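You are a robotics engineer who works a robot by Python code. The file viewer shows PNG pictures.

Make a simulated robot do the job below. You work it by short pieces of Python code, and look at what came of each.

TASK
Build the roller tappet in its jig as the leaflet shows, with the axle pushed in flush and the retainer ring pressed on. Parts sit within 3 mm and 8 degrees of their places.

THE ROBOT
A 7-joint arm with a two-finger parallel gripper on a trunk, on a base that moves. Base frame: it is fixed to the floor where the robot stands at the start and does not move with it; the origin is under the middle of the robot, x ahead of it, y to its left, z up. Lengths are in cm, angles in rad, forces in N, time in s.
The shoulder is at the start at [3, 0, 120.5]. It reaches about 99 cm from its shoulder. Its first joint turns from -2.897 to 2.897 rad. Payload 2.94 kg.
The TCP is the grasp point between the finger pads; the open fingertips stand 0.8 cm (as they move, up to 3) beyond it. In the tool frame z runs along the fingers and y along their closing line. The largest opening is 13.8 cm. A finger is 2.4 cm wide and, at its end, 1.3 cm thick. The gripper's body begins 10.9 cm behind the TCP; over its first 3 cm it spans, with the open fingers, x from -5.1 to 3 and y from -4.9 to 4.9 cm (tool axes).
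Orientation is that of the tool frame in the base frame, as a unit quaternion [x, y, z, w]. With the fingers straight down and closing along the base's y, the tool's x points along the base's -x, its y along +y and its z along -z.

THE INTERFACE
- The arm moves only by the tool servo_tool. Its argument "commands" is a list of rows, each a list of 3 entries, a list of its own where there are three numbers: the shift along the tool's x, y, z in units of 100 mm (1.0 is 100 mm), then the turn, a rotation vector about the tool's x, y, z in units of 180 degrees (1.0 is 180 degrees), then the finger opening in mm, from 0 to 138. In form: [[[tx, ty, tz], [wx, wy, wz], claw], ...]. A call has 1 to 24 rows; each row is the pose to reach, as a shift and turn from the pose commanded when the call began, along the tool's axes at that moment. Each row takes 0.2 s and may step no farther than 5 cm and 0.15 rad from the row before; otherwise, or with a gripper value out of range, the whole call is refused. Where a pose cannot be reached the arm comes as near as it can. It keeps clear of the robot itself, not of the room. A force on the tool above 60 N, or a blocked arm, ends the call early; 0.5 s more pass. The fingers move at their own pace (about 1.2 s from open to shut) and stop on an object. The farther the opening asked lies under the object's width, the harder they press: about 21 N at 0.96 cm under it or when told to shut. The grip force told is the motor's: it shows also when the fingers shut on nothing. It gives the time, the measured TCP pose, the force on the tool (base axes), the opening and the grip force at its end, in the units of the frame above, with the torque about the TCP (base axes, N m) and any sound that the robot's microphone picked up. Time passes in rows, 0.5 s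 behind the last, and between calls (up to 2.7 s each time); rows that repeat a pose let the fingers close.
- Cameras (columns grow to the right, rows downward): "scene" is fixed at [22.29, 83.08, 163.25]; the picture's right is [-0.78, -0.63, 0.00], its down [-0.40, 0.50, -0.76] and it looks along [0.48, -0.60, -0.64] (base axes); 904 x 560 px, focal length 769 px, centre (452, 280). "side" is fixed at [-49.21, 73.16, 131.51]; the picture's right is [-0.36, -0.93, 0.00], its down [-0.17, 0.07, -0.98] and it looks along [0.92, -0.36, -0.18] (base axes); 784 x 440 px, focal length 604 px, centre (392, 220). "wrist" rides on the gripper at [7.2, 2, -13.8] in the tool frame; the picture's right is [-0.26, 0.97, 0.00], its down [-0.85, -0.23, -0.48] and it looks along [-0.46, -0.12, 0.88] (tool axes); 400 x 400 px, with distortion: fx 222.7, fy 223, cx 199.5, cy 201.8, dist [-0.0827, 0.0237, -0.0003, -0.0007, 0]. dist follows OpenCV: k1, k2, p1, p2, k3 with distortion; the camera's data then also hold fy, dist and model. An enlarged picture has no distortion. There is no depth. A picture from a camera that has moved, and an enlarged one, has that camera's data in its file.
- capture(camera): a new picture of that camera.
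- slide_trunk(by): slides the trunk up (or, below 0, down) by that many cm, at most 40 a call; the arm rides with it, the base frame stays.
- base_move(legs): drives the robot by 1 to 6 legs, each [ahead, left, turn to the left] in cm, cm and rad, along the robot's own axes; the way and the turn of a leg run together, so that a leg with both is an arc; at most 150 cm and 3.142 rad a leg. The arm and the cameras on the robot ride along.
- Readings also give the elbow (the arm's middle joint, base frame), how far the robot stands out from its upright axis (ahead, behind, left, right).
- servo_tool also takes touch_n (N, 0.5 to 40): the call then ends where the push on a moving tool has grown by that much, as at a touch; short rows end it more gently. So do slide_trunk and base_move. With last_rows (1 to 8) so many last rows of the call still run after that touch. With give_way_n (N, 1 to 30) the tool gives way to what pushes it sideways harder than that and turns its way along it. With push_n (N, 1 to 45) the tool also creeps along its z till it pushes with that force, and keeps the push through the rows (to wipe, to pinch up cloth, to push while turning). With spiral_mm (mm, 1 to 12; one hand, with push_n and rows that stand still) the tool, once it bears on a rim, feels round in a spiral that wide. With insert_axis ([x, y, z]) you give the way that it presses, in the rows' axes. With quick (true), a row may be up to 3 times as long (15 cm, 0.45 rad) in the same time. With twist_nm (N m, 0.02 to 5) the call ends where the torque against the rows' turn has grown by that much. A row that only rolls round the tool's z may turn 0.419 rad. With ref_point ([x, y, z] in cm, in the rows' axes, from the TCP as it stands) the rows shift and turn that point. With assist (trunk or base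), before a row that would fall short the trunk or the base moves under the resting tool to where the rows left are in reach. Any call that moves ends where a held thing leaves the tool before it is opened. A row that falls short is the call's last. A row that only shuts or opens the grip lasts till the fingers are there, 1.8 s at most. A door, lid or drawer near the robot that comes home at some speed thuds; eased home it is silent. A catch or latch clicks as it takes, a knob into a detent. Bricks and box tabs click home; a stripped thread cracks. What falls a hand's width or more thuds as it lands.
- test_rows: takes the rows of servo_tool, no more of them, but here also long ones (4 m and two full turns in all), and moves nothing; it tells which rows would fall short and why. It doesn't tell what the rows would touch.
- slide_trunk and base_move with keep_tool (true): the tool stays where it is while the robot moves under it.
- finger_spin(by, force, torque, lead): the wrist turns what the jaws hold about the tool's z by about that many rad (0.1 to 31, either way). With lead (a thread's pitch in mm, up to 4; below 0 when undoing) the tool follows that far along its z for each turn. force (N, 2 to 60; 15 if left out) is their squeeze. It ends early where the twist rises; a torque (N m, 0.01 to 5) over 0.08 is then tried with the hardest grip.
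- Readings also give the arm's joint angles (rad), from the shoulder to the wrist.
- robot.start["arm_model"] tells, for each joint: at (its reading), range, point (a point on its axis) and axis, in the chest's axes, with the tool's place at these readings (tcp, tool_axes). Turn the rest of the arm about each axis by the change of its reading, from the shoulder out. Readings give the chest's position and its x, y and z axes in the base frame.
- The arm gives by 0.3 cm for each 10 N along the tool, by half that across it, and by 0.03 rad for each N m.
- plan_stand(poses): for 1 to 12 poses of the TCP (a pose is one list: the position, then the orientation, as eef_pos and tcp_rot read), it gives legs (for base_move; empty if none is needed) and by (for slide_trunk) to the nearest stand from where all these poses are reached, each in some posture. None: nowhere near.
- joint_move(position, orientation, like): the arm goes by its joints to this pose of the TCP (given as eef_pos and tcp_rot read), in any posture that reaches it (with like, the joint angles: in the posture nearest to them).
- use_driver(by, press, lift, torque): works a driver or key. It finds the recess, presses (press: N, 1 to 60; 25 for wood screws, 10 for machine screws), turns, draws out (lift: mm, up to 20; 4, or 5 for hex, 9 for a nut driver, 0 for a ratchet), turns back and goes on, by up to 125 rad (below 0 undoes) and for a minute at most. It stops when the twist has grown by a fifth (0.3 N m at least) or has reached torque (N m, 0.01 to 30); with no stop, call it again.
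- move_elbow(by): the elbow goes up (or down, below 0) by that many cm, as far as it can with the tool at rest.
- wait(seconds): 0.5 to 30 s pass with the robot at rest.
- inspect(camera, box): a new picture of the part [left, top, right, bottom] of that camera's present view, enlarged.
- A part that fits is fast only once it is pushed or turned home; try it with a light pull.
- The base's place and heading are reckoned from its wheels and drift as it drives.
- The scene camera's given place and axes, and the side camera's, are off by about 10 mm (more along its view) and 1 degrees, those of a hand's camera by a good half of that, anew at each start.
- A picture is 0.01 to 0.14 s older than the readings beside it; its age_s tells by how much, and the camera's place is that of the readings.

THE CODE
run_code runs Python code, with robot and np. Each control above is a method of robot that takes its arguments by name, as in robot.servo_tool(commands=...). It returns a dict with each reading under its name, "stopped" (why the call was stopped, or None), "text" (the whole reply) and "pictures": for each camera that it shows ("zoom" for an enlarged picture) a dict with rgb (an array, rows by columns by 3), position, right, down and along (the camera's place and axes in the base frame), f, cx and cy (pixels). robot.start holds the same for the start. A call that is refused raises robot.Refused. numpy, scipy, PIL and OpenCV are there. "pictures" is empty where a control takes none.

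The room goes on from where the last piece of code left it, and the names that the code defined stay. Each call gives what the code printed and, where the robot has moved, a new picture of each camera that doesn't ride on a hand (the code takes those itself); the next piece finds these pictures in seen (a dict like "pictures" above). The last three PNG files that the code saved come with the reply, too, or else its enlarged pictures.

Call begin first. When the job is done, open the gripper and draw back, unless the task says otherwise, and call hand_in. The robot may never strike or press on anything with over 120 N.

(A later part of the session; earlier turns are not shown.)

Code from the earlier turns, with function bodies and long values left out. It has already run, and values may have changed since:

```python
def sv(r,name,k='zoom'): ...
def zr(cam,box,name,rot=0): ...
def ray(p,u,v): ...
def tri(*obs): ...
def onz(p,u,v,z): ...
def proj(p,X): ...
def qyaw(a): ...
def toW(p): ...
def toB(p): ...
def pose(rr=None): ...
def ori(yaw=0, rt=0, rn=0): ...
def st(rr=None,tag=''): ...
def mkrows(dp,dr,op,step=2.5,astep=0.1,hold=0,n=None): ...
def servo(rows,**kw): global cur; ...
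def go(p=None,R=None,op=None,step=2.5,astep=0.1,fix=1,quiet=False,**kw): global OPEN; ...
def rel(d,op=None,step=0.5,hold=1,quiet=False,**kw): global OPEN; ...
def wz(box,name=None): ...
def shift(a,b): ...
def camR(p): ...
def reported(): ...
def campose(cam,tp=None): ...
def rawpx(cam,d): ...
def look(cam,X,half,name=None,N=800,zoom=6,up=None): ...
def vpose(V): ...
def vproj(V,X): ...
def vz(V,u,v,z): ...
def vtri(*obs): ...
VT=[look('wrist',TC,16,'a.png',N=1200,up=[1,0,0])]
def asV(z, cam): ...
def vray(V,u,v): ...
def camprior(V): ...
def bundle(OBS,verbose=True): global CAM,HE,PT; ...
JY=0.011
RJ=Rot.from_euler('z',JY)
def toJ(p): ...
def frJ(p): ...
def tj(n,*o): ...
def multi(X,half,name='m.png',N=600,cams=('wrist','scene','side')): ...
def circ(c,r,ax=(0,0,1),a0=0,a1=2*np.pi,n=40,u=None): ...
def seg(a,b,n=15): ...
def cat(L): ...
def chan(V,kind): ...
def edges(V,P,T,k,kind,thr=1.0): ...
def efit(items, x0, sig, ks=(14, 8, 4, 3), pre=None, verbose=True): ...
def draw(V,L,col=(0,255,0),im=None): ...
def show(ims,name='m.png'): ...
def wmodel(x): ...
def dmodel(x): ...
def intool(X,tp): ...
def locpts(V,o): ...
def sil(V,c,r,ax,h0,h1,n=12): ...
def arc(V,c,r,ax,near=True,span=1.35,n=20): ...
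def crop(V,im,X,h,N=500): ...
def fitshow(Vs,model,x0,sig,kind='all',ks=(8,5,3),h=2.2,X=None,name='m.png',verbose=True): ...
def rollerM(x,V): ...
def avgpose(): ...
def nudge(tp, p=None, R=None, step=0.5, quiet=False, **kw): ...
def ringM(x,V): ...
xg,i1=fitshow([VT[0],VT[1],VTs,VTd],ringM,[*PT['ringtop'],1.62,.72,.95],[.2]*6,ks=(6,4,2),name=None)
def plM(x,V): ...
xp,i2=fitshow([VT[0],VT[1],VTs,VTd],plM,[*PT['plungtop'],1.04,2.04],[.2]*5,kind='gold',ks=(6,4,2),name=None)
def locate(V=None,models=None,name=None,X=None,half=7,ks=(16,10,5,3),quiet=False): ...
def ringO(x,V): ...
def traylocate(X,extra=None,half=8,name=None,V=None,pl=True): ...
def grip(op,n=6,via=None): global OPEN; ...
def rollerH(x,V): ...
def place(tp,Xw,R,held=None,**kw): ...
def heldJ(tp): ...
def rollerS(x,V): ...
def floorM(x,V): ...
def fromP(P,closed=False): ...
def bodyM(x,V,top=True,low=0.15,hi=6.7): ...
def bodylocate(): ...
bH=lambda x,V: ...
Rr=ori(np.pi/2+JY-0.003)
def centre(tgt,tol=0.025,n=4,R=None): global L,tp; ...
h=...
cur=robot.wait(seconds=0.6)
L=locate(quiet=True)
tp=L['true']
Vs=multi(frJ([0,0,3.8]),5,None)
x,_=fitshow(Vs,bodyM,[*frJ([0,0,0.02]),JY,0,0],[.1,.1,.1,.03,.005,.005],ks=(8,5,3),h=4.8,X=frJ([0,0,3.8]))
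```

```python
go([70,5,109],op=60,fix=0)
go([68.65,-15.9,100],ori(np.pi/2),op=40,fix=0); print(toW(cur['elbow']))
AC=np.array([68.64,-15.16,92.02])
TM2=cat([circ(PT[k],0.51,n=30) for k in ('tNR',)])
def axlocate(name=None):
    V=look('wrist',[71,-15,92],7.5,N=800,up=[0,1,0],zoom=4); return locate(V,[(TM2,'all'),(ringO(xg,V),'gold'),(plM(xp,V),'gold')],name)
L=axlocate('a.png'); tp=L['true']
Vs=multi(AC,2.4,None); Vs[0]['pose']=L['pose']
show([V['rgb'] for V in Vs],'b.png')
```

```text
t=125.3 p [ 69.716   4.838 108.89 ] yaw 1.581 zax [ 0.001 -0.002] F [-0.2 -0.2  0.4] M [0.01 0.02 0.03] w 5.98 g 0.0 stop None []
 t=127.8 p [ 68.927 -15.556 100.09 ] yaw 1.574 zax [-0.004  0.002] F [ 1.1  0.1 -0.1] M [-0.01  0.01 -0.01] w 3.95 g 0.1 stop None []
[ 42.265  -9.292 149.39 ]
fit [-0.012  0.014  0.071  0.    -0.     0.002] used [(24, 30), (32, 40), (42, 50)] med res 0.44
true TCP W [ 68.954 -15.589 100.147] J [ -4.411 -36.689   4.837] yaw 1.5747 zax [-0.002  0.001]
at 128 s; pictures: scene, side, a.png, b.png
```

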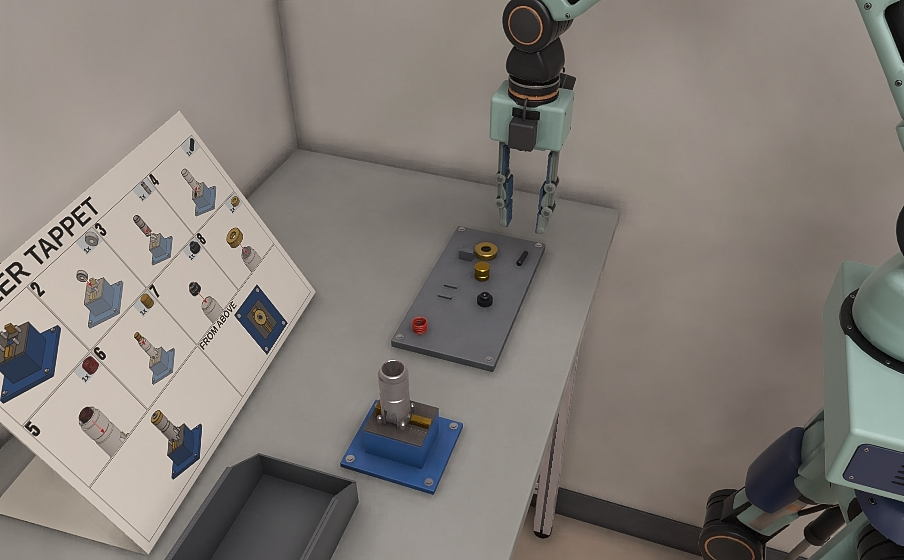

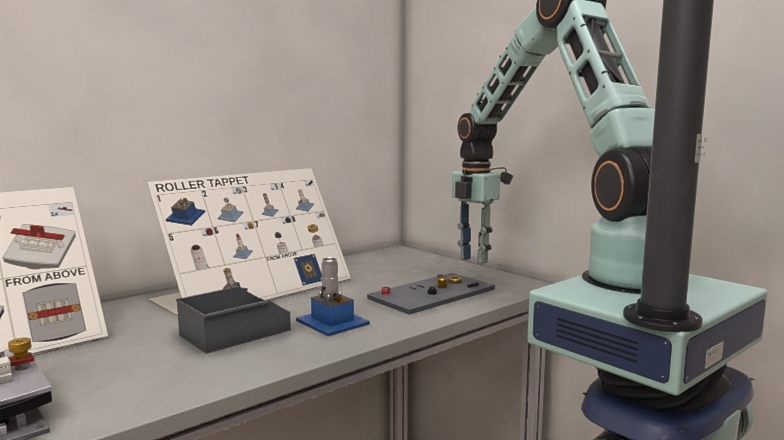

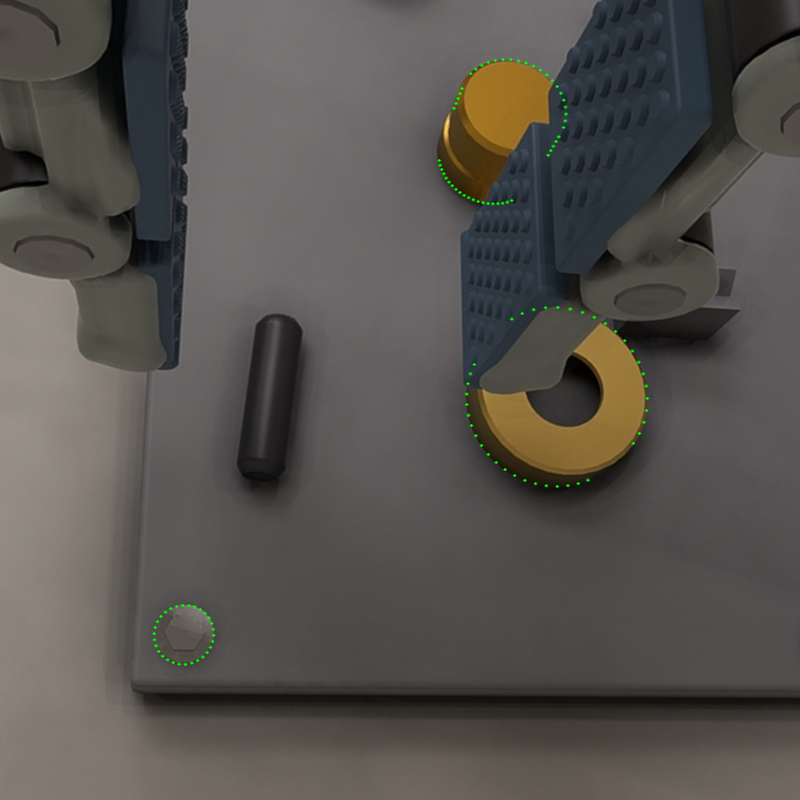

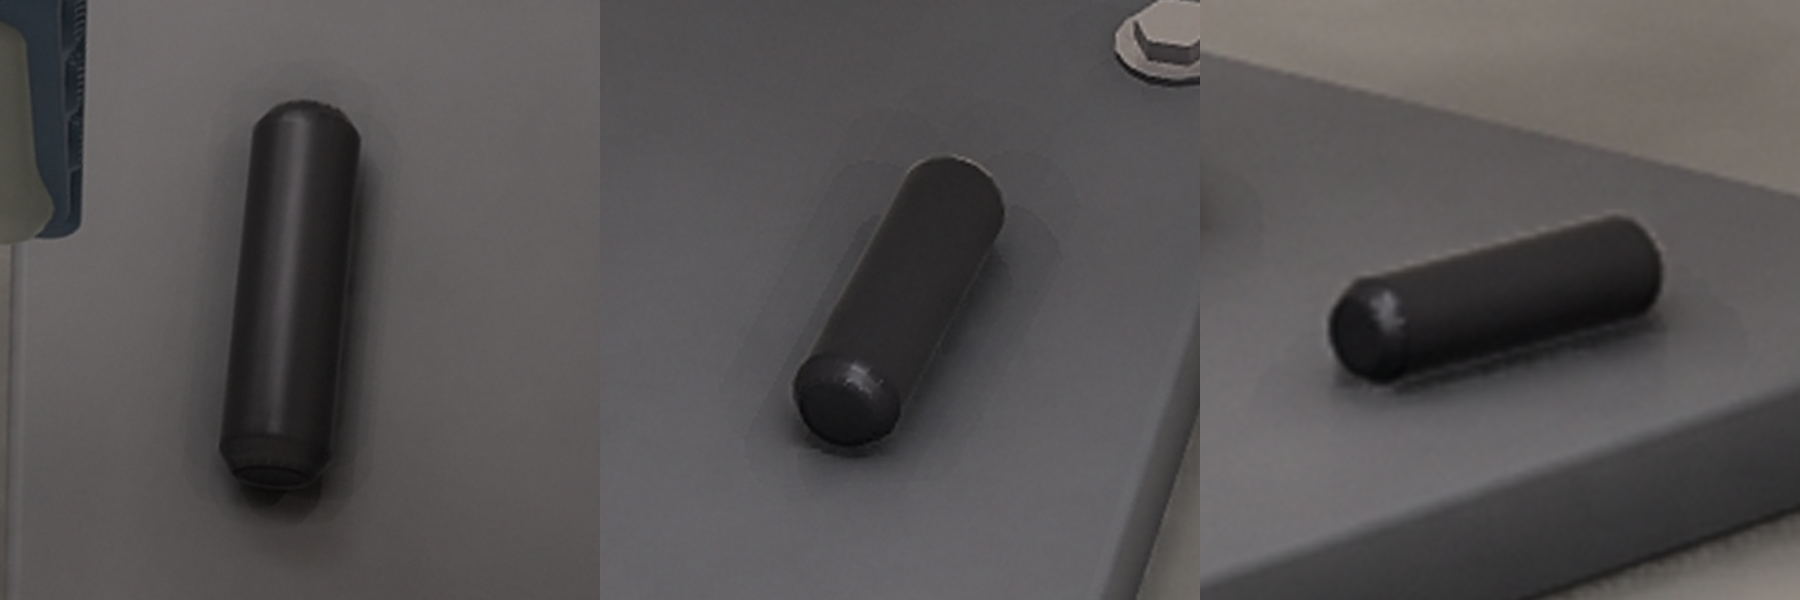

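```python
AD=np.array([.43,1.58,.28])
def axleM(x,V,lo=-1.3,hi=1.3,ends=(1,-1)):
    c=x[:3];ax=np.array([np.cos(x[3]),np.sin(x[3]),np.sin(x[4])]);ax/=np.linalg.norm(ax);r,hl,re=x[5:8] if len(x)>5 else AD
    C=vpose(V)[0];d=(C-c)/np.linalg.norm(C-c);s=np.sign(d@ax);L=[sil(V,c,r,ax,lo,hi,12)]
    if -s in ends: L.append(arc(V,c-s*ax*hl,re,ax,True,1.0,10) if abs(d@ax)<.62 else arc(V,c-s*ax*(hl-.17),r,ax,True,1.2,10))
    if s in ends: L.append(arc(V,c+s*ax*hl,re,ax,False,1.0,10) if abs(d@ax)<.62 else arc(V,c+s*ax*(hl-.17),r,ax,False,1.2,10))
    return cat(L)
xa,_=fitshow(Vs+[VT[0],VT[1]],axleM,[*AC,np.pi/2-0.07,0,*AD],[.1,.1,.1,.05,.002,.05,.1,.03],ks=(9,5,3),h=2.2,X=AC,name='a.png')
AD=xa[5:]
```

```text
fit [ 68.62  -15.118  92.047   1.478  -0.      0.419   1.546   0.274] used [(43, 44), (41, 44), (44, 44), (44, 44), (44, 44)] med res 0.58
at 128 s; pictures: none, as the robot has not moved
```

View /workdir/runs/start0/a.png

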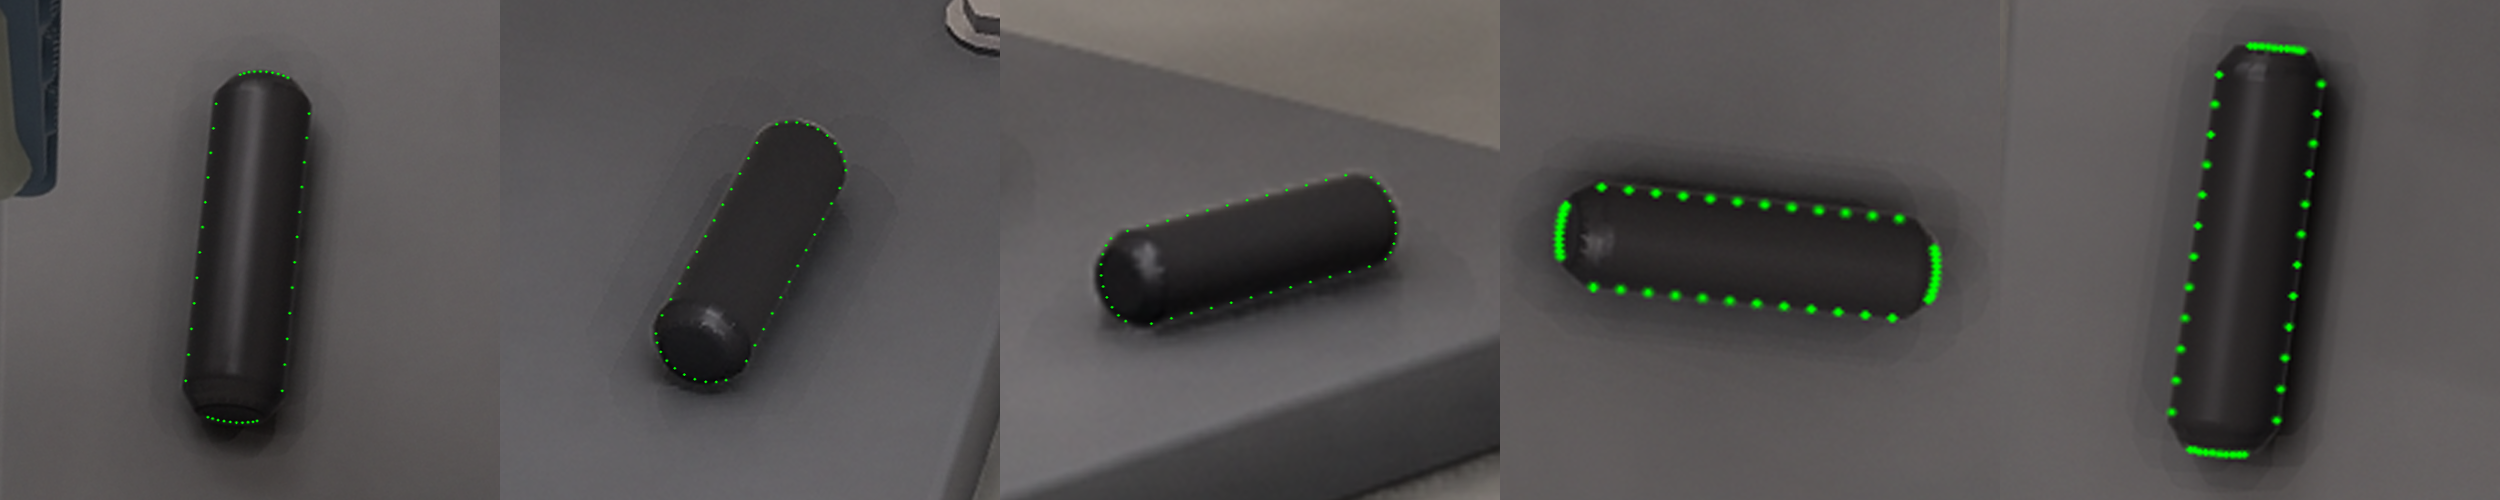

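```python
AD=np.array([.432,1.555,.28]); axd=np.array([np.cos(xa[3]),np.sin(xa[3]),0]); Ra=ori(xa[3])
G=xa[:3]-0.6*axd; G[2]=92.04-0.26+2.48
OPEN=22
nudge(tp,G+[0,0,1.3],Ra,step=0.8)
L=axlocate(); tp=L['true']
Vs=multi(AC,2.4,None,cams=('wrist',)); Vs[0]['pose']=L['pose']
x,_=fitshow(Vs,axleM,xa[:5],[.2,.2,.005,.05,.002],ks=(9,5,3),h=2.2,X=AC,name='a.png')
if np.abs(x[:2]-xa[:2]).max()<0.12:
    nudge(tp,G,Ra,step=0.15,touch_n=4)
    L=axlocate(); tp=L['true']; print('error',tp[0]-G)
    Vs=multi(AC+[0,0,.3],2.6,'b.png')
```

```text
t=129.4 p [ 68.47  -15.926  95.6  ] yaw 1.474 zax [-0.002 -0.004] F [ 0.5  0.5 -0.3] M [0.01 0.02 0.01] w 2.18 g 0.1 stop None []
fit [-0.031  0.104  0.019  0.     0.     0.001] used [(27, 30), (27, 40), (33, 50)] med res 0.80
true TCP W [ 68.511 -15.819  95.615] J [ -4.857 -36.914   0.305] yaw 1.4749 zax [-0.002 -0.005]
fit [ 68.609 -15.12   92.048   1.48   -0.   ] used [(44, 44)] med res 0.32
 t=131.9 p [ 68.741 -15.999  94.11 ] yaw 1.477 zax [0.004 0.005] F [-0.6  0.  -0.1] M [-0.04  0.04 -0.01] w 2.18 g 0.0 stop None []
fit [-0.063  0.117  0.076  0.001 -0.     0.001] used [(30, 30), (19, 40), (29, 50)] med res 0.68
true TCP W [ 68.636 -15.89   94.251] J [ -4.733 -36.986  -1.059] yaw 1.4767 zax [0.004 0.005]
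error [ 0.071 -0.174 -0.009]
at 132 s; pictures: scene, side, a.png, b.png
```

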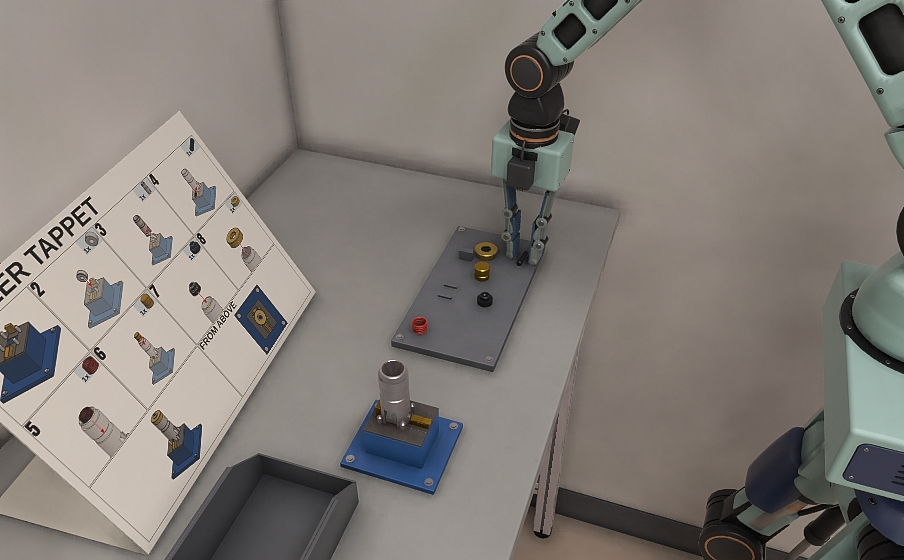

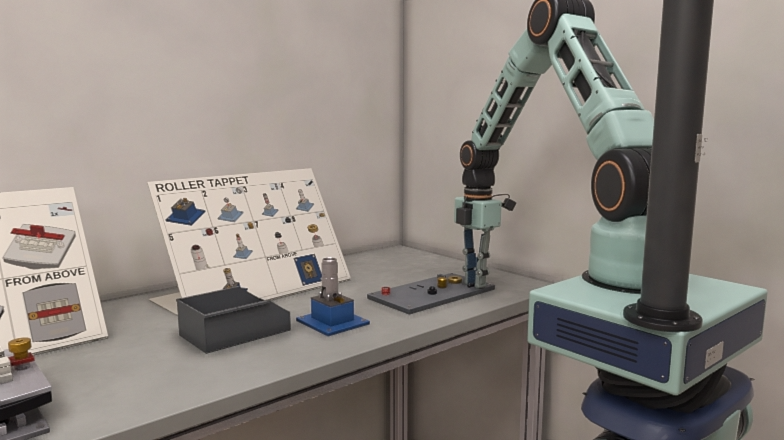

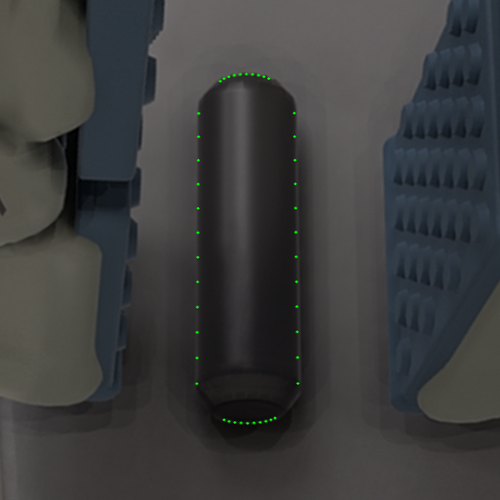

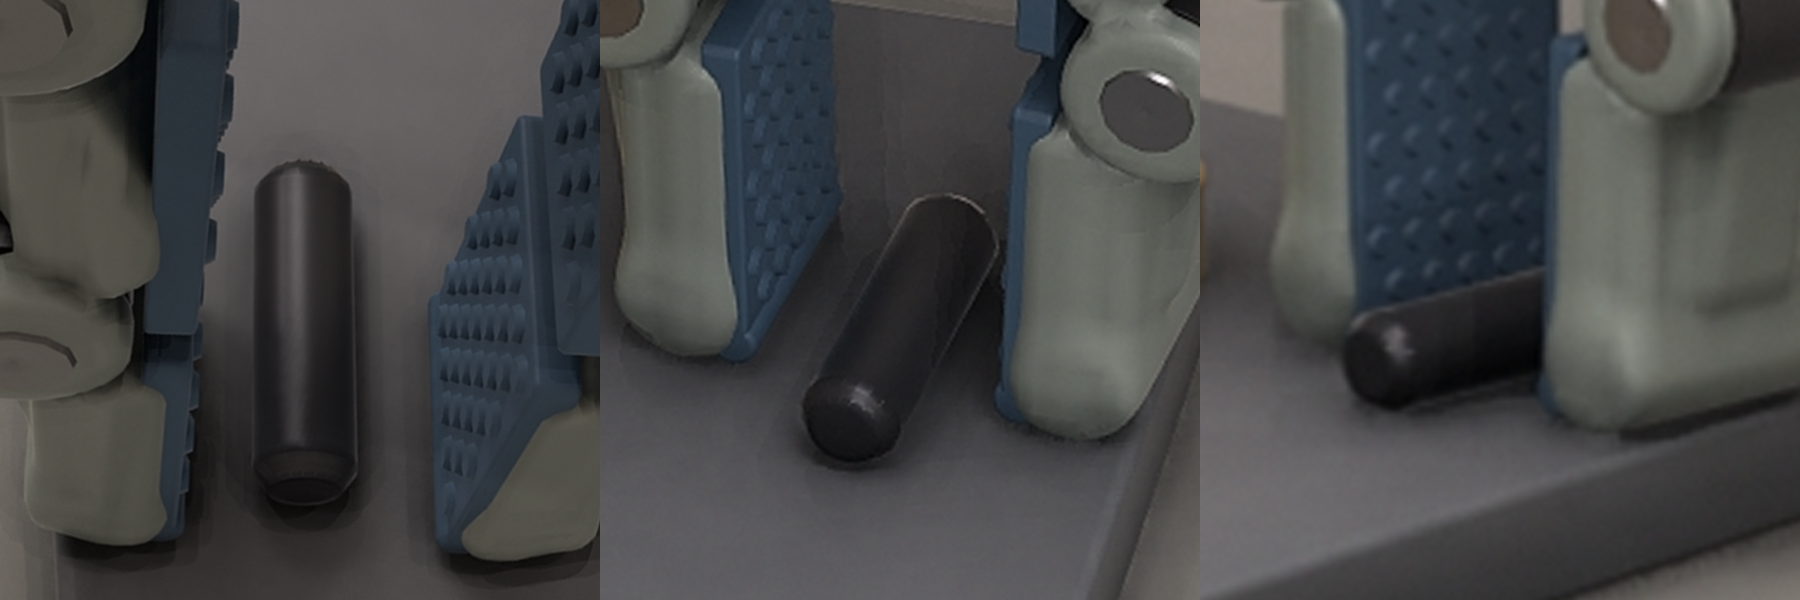

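```python
rel([-0.07,0.08,0],step=0.1)
grip(12,3); grip(0,5)
rel([0,0,1.5],step=0.3)
Vs=multi(AC+[0,0,1.7],2.6,'b.png')
```

```text
t=132.7 p [ 68.559 -15.883  94.12 ] yaw 1.477 zax [0.004 0.005] F [-0.6  0.1 -0.3] M [-0.   -0.03 -0.01] w 2.18 g 0.1 stop None []
grip t=134.1 p [ 68.559 -15.883  94.12 ] yaw 1.477 zax [0.004 0.005] F [-0.5  0.6  0.7] M [ 0.04 -0.01  0.03] w 1.17 g 0.0 stop None []
grip t=136.3 p [ 68.559 -15.883  94.11 ] yaw 1.477 zax [0.004 0.005] F [ 1.   0.9 -0.9] M [ 0.03 -0.01  0.01] w 0.86 g 13.9 stop None []
 t=137.9 p [ 68.539 -15.728  95.65 ] yaw 1.477 zax [0.004 0.005] F [-0.   0.2 -0.9] M [ 0.02 -0.02 -0.02] w 0.86 g 13.6 stop None []
at 138 s; pictures: scene, side, b.png
```

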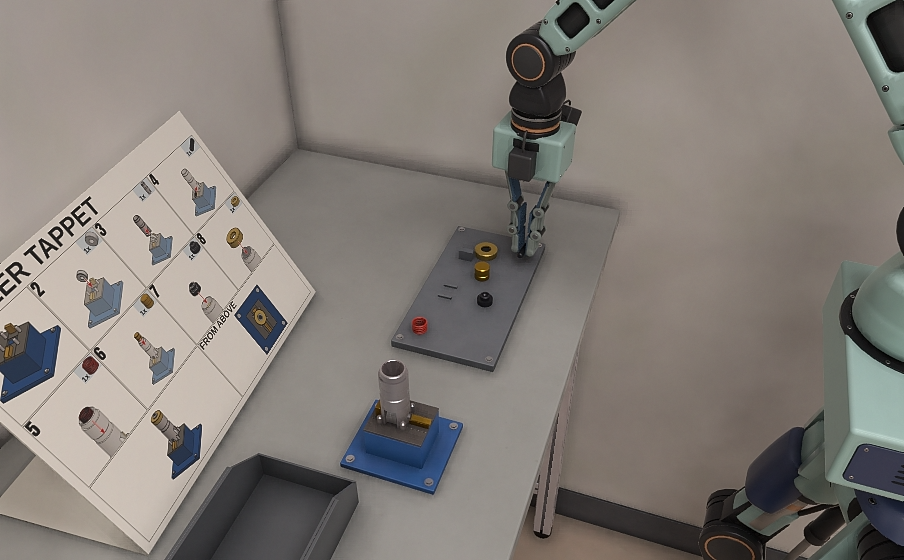

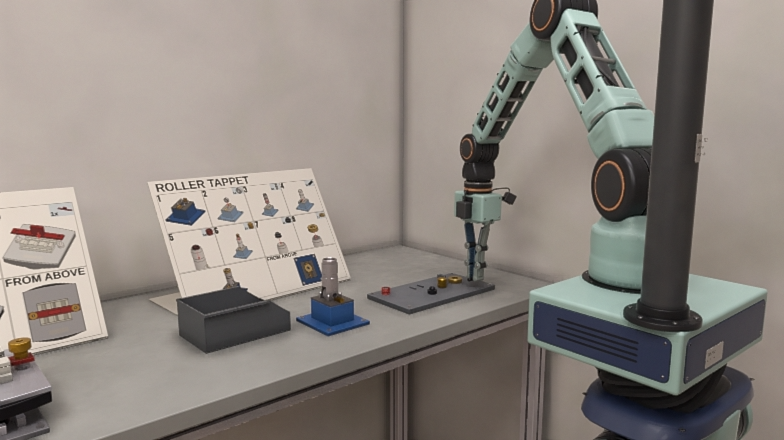

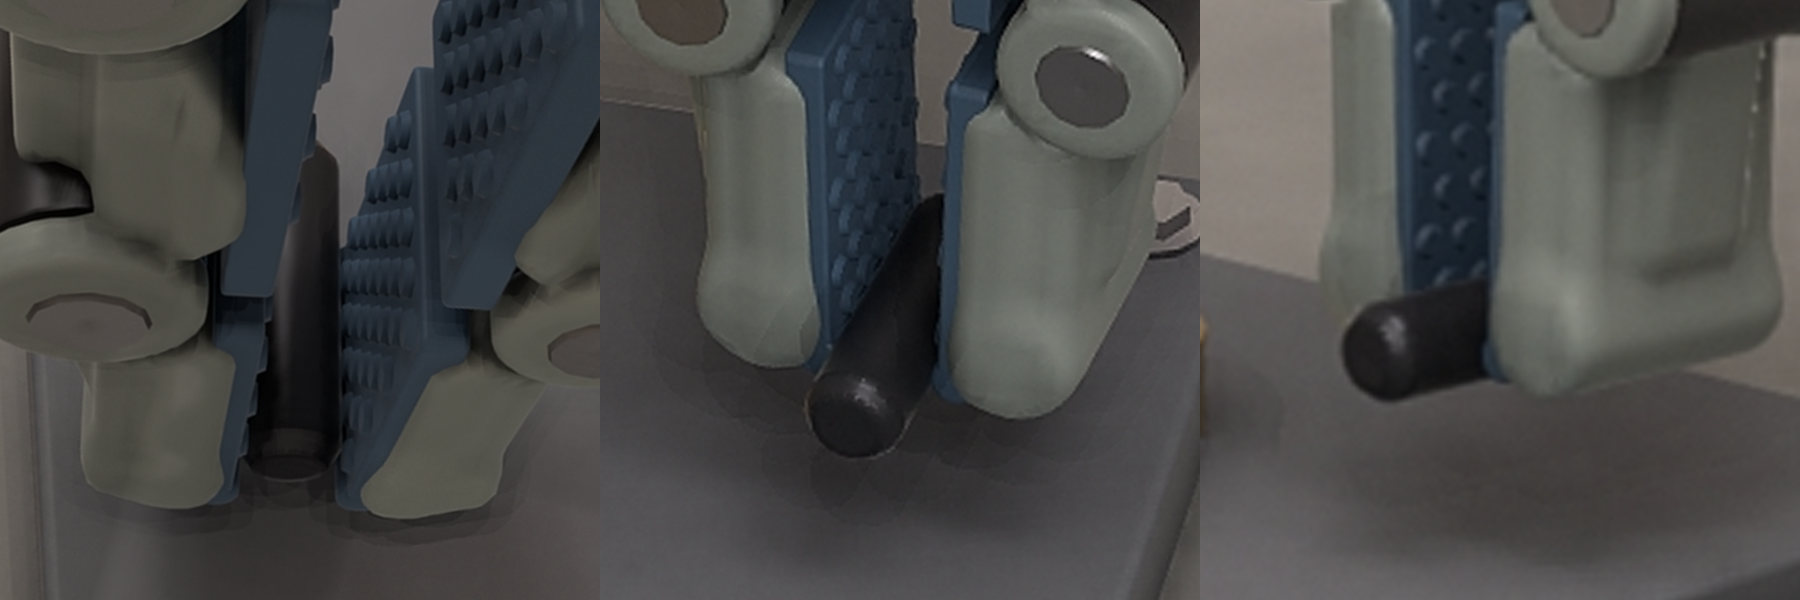

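```python
go([68.0,-15.7,106.5],step=1.8,fix=0)
go(frJ([-5.2,0,11.5]),ori(JY),step=2,astep=0.08,fix=0)
go(frJ([-4.8,0,5.0]),ori(JY),step=1.0,fix=0)
JM2=cat([circ(PT[k],0.512,n=30) for k in ('wNL','wNR')])
L=locate(name='a.png',models=[(JM2,'blue')]); tp=L['true']
c0=tp[0]+tp[1].apply([-0.68,0,2.2])
Vs=multi(c0,2.8,None); Vs[0]['pose']=L['pose']
show([draw(V,axleM([*c0,JY,0],V)) for V in Vs],'b.png')
```

```text
t=140.0 p [ 67.784 -15.708 106.63 ] yaw 1.477 zax [0.004 0.005] F [-0.7  0.5 -0.1] M [ 0.    0.   -0.01] w 0.86 g 13.4 stop None []
 t=144.4 p [ 68.077  21.207 106.58 ] yaw 0.011 zax [-0.002 -0.002] F [ 0.8  1.1 -1. ] M [-0.02  0.01 -0.03] w 0.86 g 14.3 stop None []
 t=146.3 p [ 68.173  21.057 100.3  ] yaw 0.011 zax [-0.002 -0.002] F [-0.7 -0.1 -0.3] M [0.03 0.02 0.01] w 0.86 g 14.2 stop None []
fit [-0.063 -0.086  0.002 -0.001  0.    -0.   ] used [(60, 60)] med res 0.17
true TCP W [ 68.062  20.923 100.372] J [-4.902 -0.169  5.062] yaw 0.0101 zax [-0.003 -0.003]
at 146 s; pictures: scene, side, a.png, b.png
```

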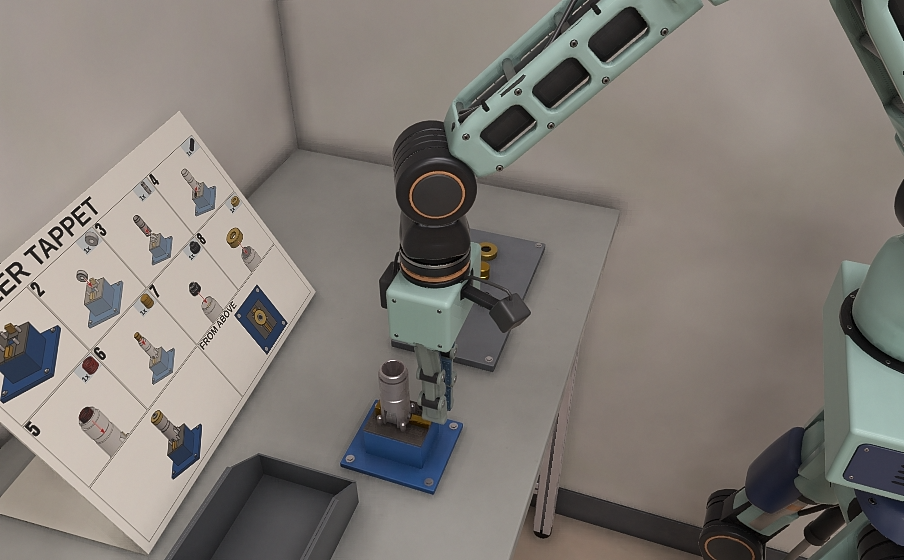

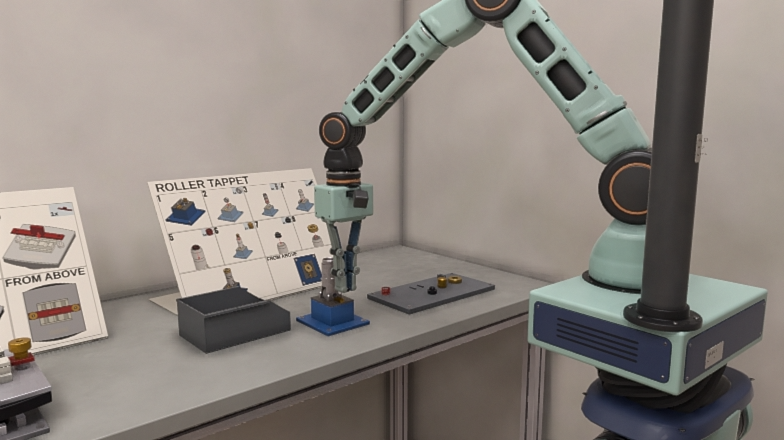

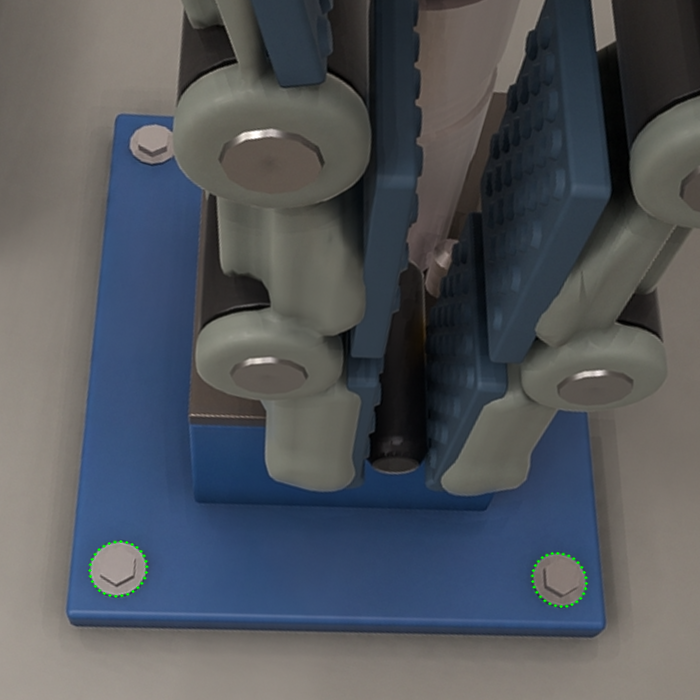

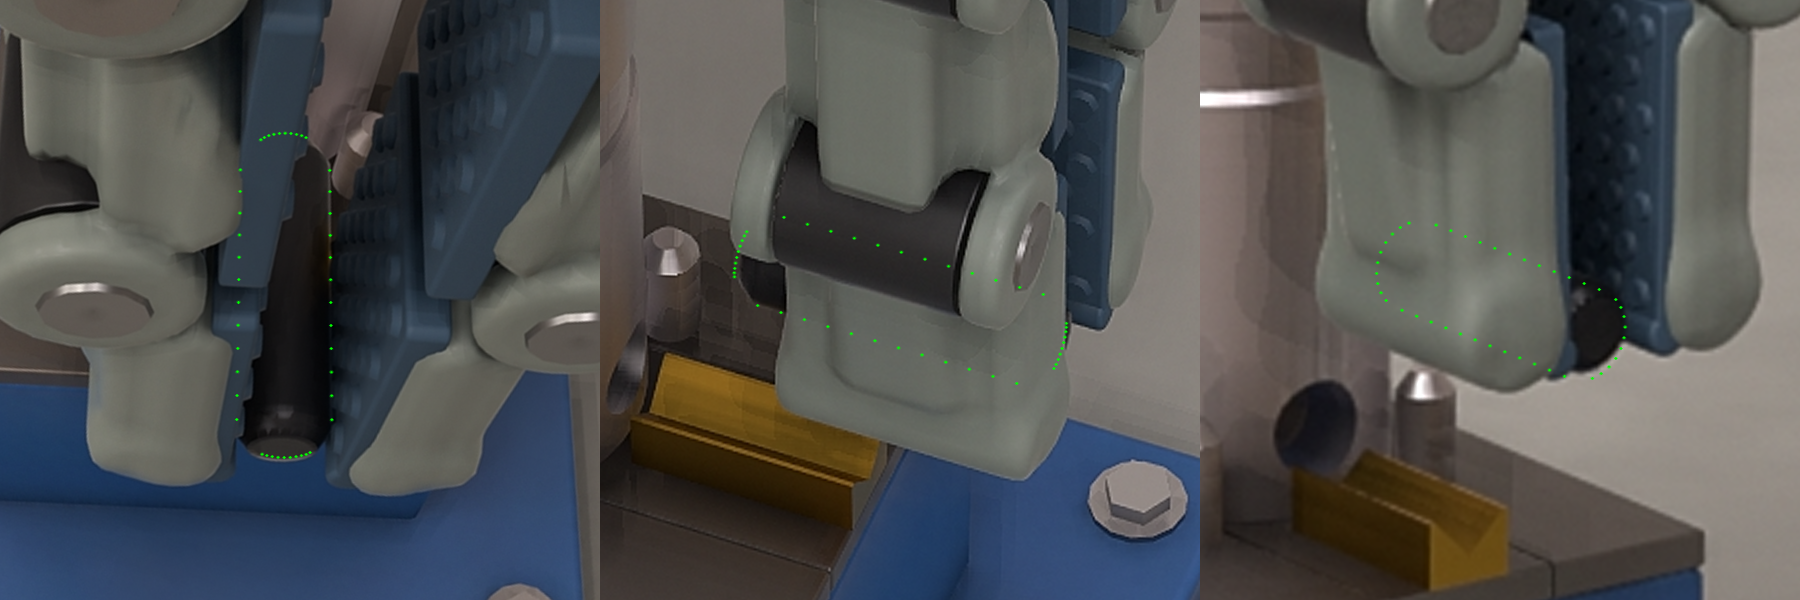

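```python
HELD=np.array([-0.63,0,2.16]); Rr=ori(JY)
def centre(tgt,tol=0.025,n=4,R=None,models=None):
    global L,tp
    for i in range(n):
        L=locate(quiet=True,models=models); tp=L['true']; h=heldJ(tp); print('   held',h)
        e=np.array(tgt)-h[:2]
        if np.abs(e).max()<tol or i==n-1: break
        if R is not None and (tp[1].inv()*R).magnitude()>0.008: place(tp,frJ([*tgt,h[2]]),R,quiet=True)
        else: rel(RJ.apply([e[0],e[1],0])*0.8,quiet=True)
    return h
M2=[(JM2,'blue')]
place(tp,frJ([-3.45,0.01,1.5]),Rr,step=0.3,touch_n=4)
h=centre([-3.4,0.01],tol=0.04,models=M2)
rel([0,0,-(h[2]-0.85)],step=0.05,hold=0,touch_n=2.5)
L=locate(quiet=True,models=M2); tp=L['true']; print(heldJ(tp))
Vs=multi(frJ([-2.8,0,1.1]),2.8)
```

```text
t=147.8 p [68.994 21.195 99.02 ] yaw 0.011 zax [ 0.006 -0.001] F [-0.1 -0.2  0. ] M [0.   0.01 0.01] w 0.86 g 14.0 stop None []
true TCP W [69.031 21.176 99.016] J [-3.93   0.073  3.706] yaw 0.0107 zax [ 0.005 -0.   ]
   held [-3.29   0.072  1.549]
true TCP W [68.88  21.113 99.028] J [-4.082  0.012  3.718] yaw 0.0107 zax [0.006 0.001]
   held [-3.439  0.013  1.561]
 t=152.2 p [68.854 21.128 98.24 ] yaw 0.011 zax [0.006 0.001] F [0.8 0.1 0.1] M [ 0.01 -0.01  0.01] w 0.86 g 13.6 stop stopped in row 15: the force on the tool changed by as much as was asked; the commanded pose now lies on the row's line, as far along as the tool got []
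true TCP W [68.904 21.077 98.362] J [-4.058 -0.024  3.052] yaw 0.0106 zax [0.006 0.   ]
[-3.416 -0.024  0.896]
at 152 s; pictures: scene, side, m.png
```

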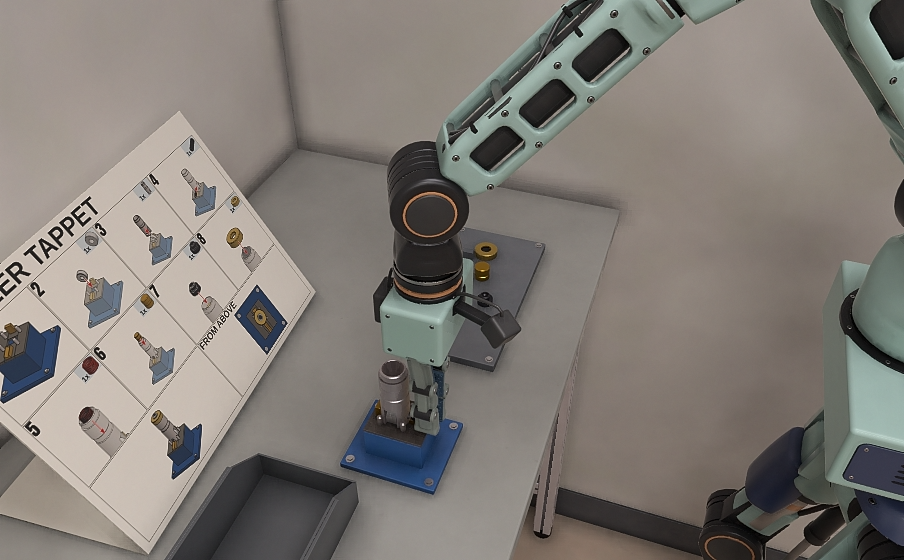

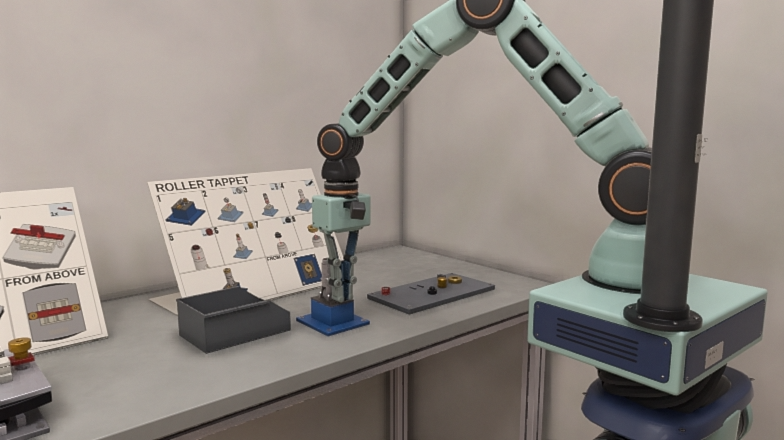

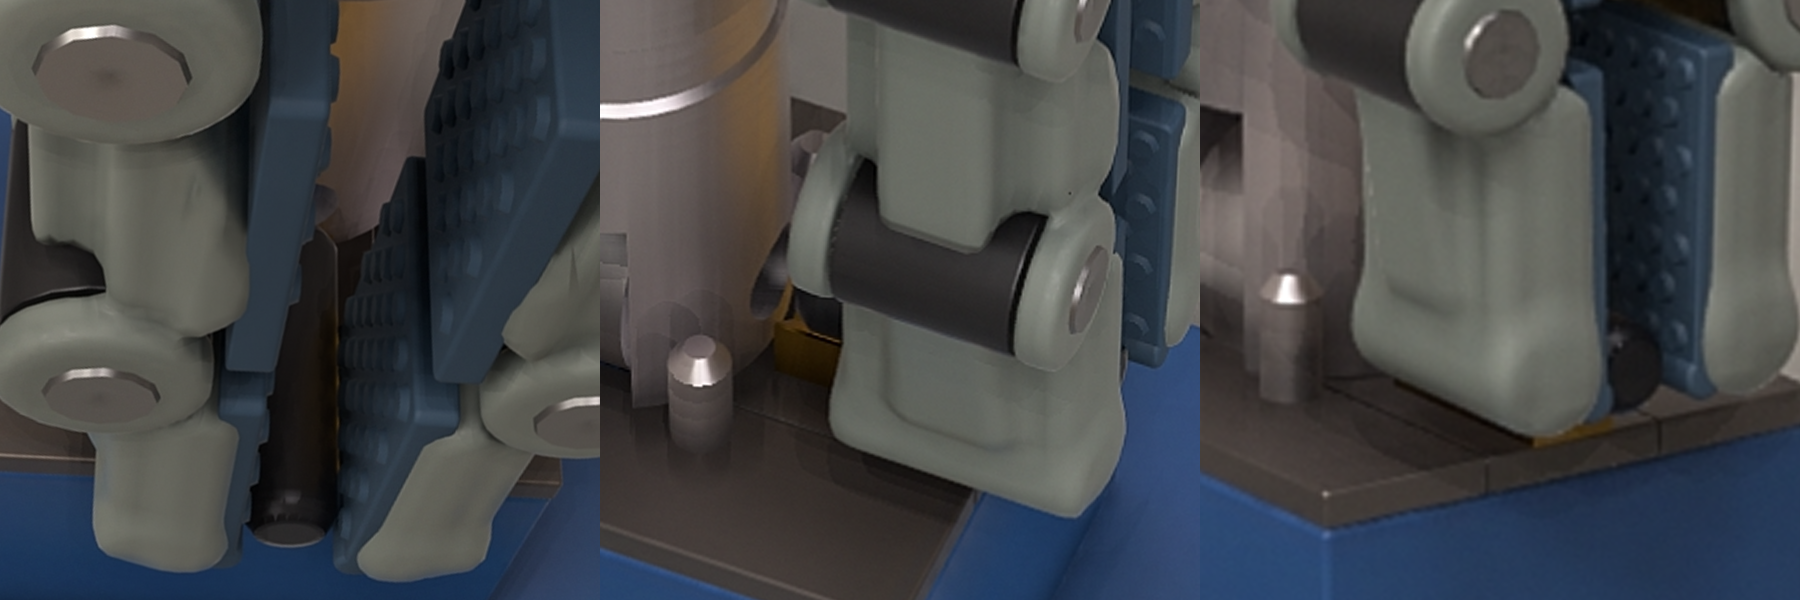

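```python
rel(RJ.apply([0.85,0.035,0.03]),step=0.06,hold=0,touch_n=5)
L=locate(quiet=True,models=M2); tp=L['true']; print(heldJ(tp))
cur=robot.wait(seconds=0.6);st()
Vs=multi(frJ([-2.4,0,1.1]),2.8)
```

```text
t=155.6 p [69.737 21.17  98.43 ] yaw 0.011 zax [ 0.006 -0.001] F [-2.  -2.7  1. ] M [-0.05  0.09  0.  ] w 0.86 g 13.9 stop None []
true TCP W [69.755 21.135 98.426] J [-3.206  0.024  3.116] yaw 0.0105 zax [ 0.005 -0.001]
[-2.565  0.021  0.959]
 t=156.2 p [69.737 21.17  98.43 ] yaw 0.011 zax [ 0.006 -0.001] F [-1.3 -3.2  2.3] M [-0.08  0.05  0.02] w 0.86 g 14.2 stop None []
at 156 s; pictures: scene, side, m.png
```

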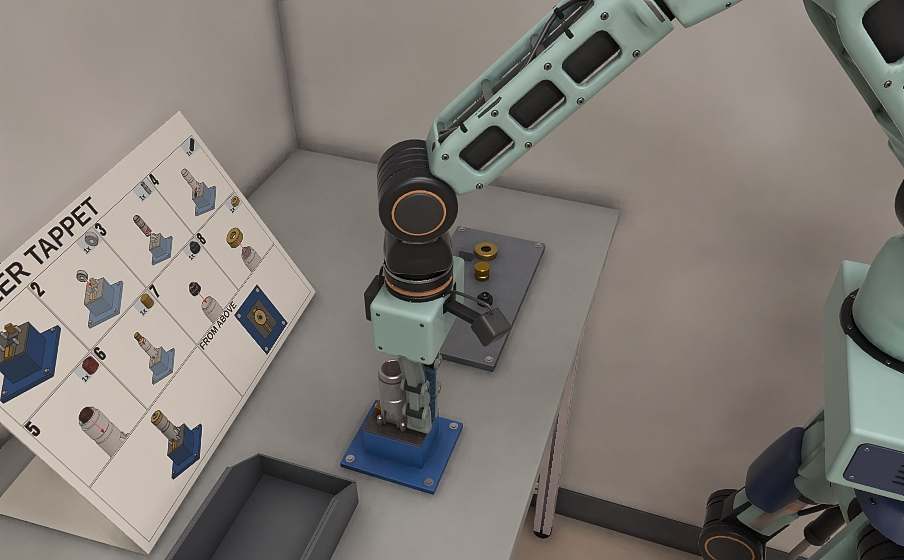

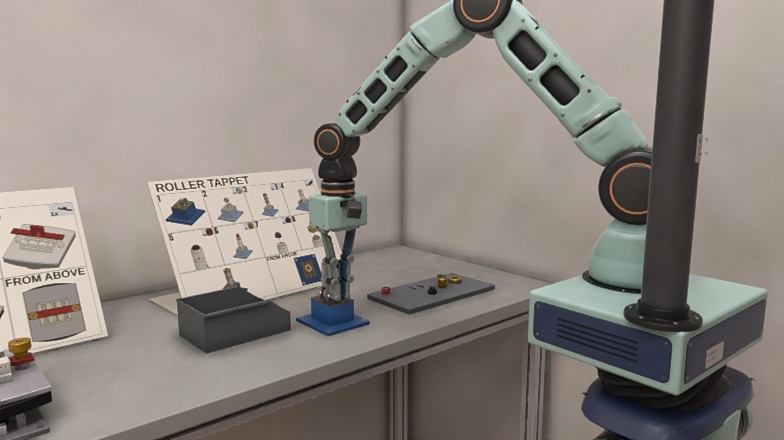

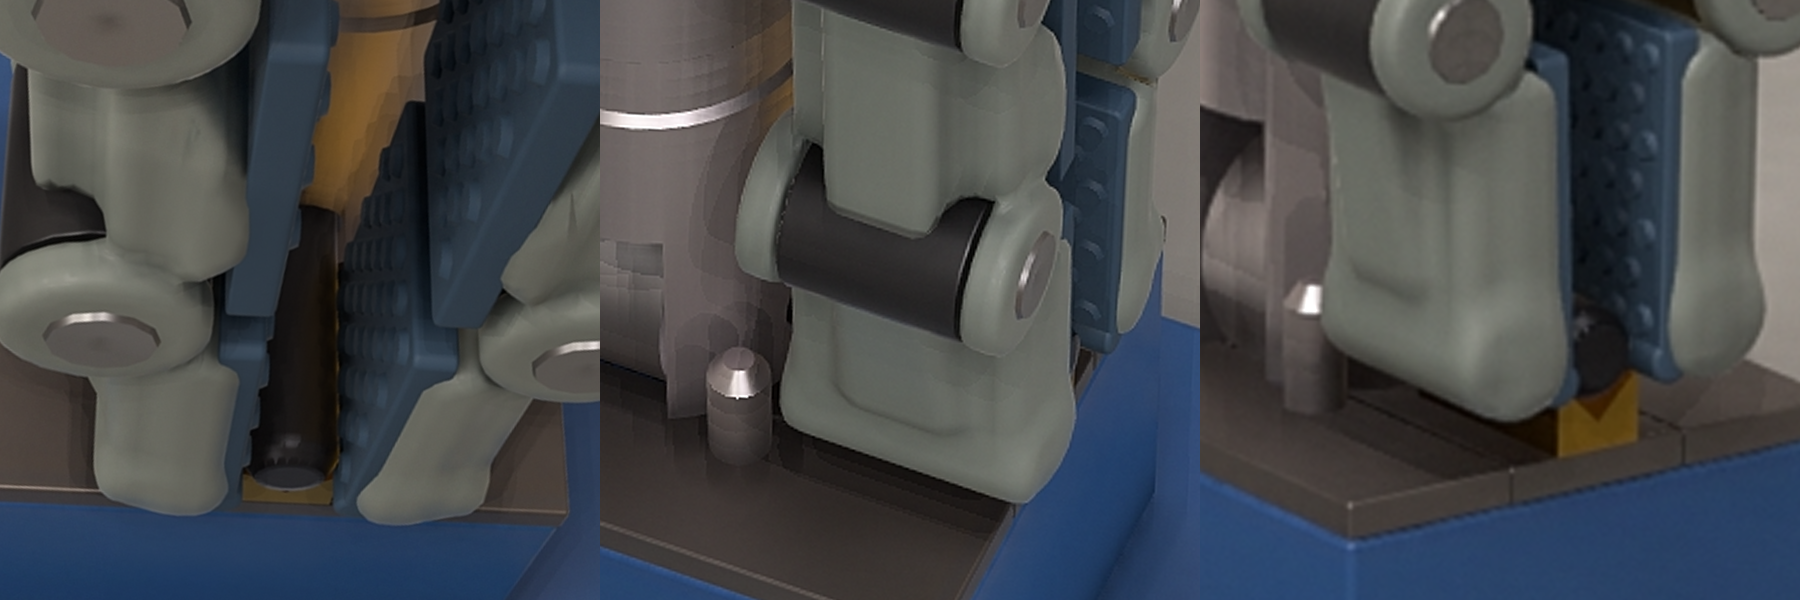

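```python
rel([-0.02,-0.04,-0.02],step=0.05)
grip(16,6)
rel([-0.4,0,1.5],step=0.3)
rel([-1.5,0,8],step=1.2)
go(frJ([-1,0,13.5]),ori(np.pi/2+JY),op=78,fix=0)
go(frJ([-0.9,0,5.5]),ori(np.pi/2+JY),step=1.0,fix=0,touch_n=6)
L=locate(quiet=True,name='a.png'); tp=L['true']
Vs=multi(frJ([-3,0,1.8]),3.5); Vs[0]['pose']=L['pose']
```

```text
t=156.6 p [69.746 21.166 98.43 ] yaw 0.013 zax [0.006 0.001] F [-0.7 -0.7  1.8] M [-0.02  0.03 -0.01] w 0.86 g 13.9 stop None []
grip t=158.6 p [69.638 21.098 98.33 ] yaw 0.011 zax [0.007 0.003] F [ 0.5  0.  -0.4] M [-0.03  0.    0.03] w 1.62 g 0.0 stop None []
 t=160.3 p [69.212 21.214 99.7  ] yaw 0.013 zax [0.006 0.001] F [-0.4  0.8 -0.2] M [ 0.01 -0.    0.  ] w 1.62 g 0.0 stop None []
 t=162.2 p [ 67.914  21.105 107.88 ] yaw 0.011 zax [0.007 0.003] F [-1.1  0.4 -0.7] M [0.03 0.01 0.  ] w 1.62 g 0.0 stop None []
 t=165.8 p [ 71.846  21.145 108.8  ] yaw 1.587 zax [-0.004 -0.001] F [ 0.3 -0.4  0.6] M [-0.01  0.    0.01] w 7.76 g 0.1 stop None []
 t=169.6 p [ 72.124  21.154 100.73 ] yaw 1.577 zax [-0.003 -0.002] F [-0.4  0.7 -0.2] M [0.03 0.01 0.  ] w 7.76 g 0.0 stop None []
true TCP W [ 72.16   21.212 100.738] J [-0.801  0.075  5.428] yaw 1.5760 zax [-0.003 -0.002]
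at 170 s; pictures: scene, side, a.png, m.png
```

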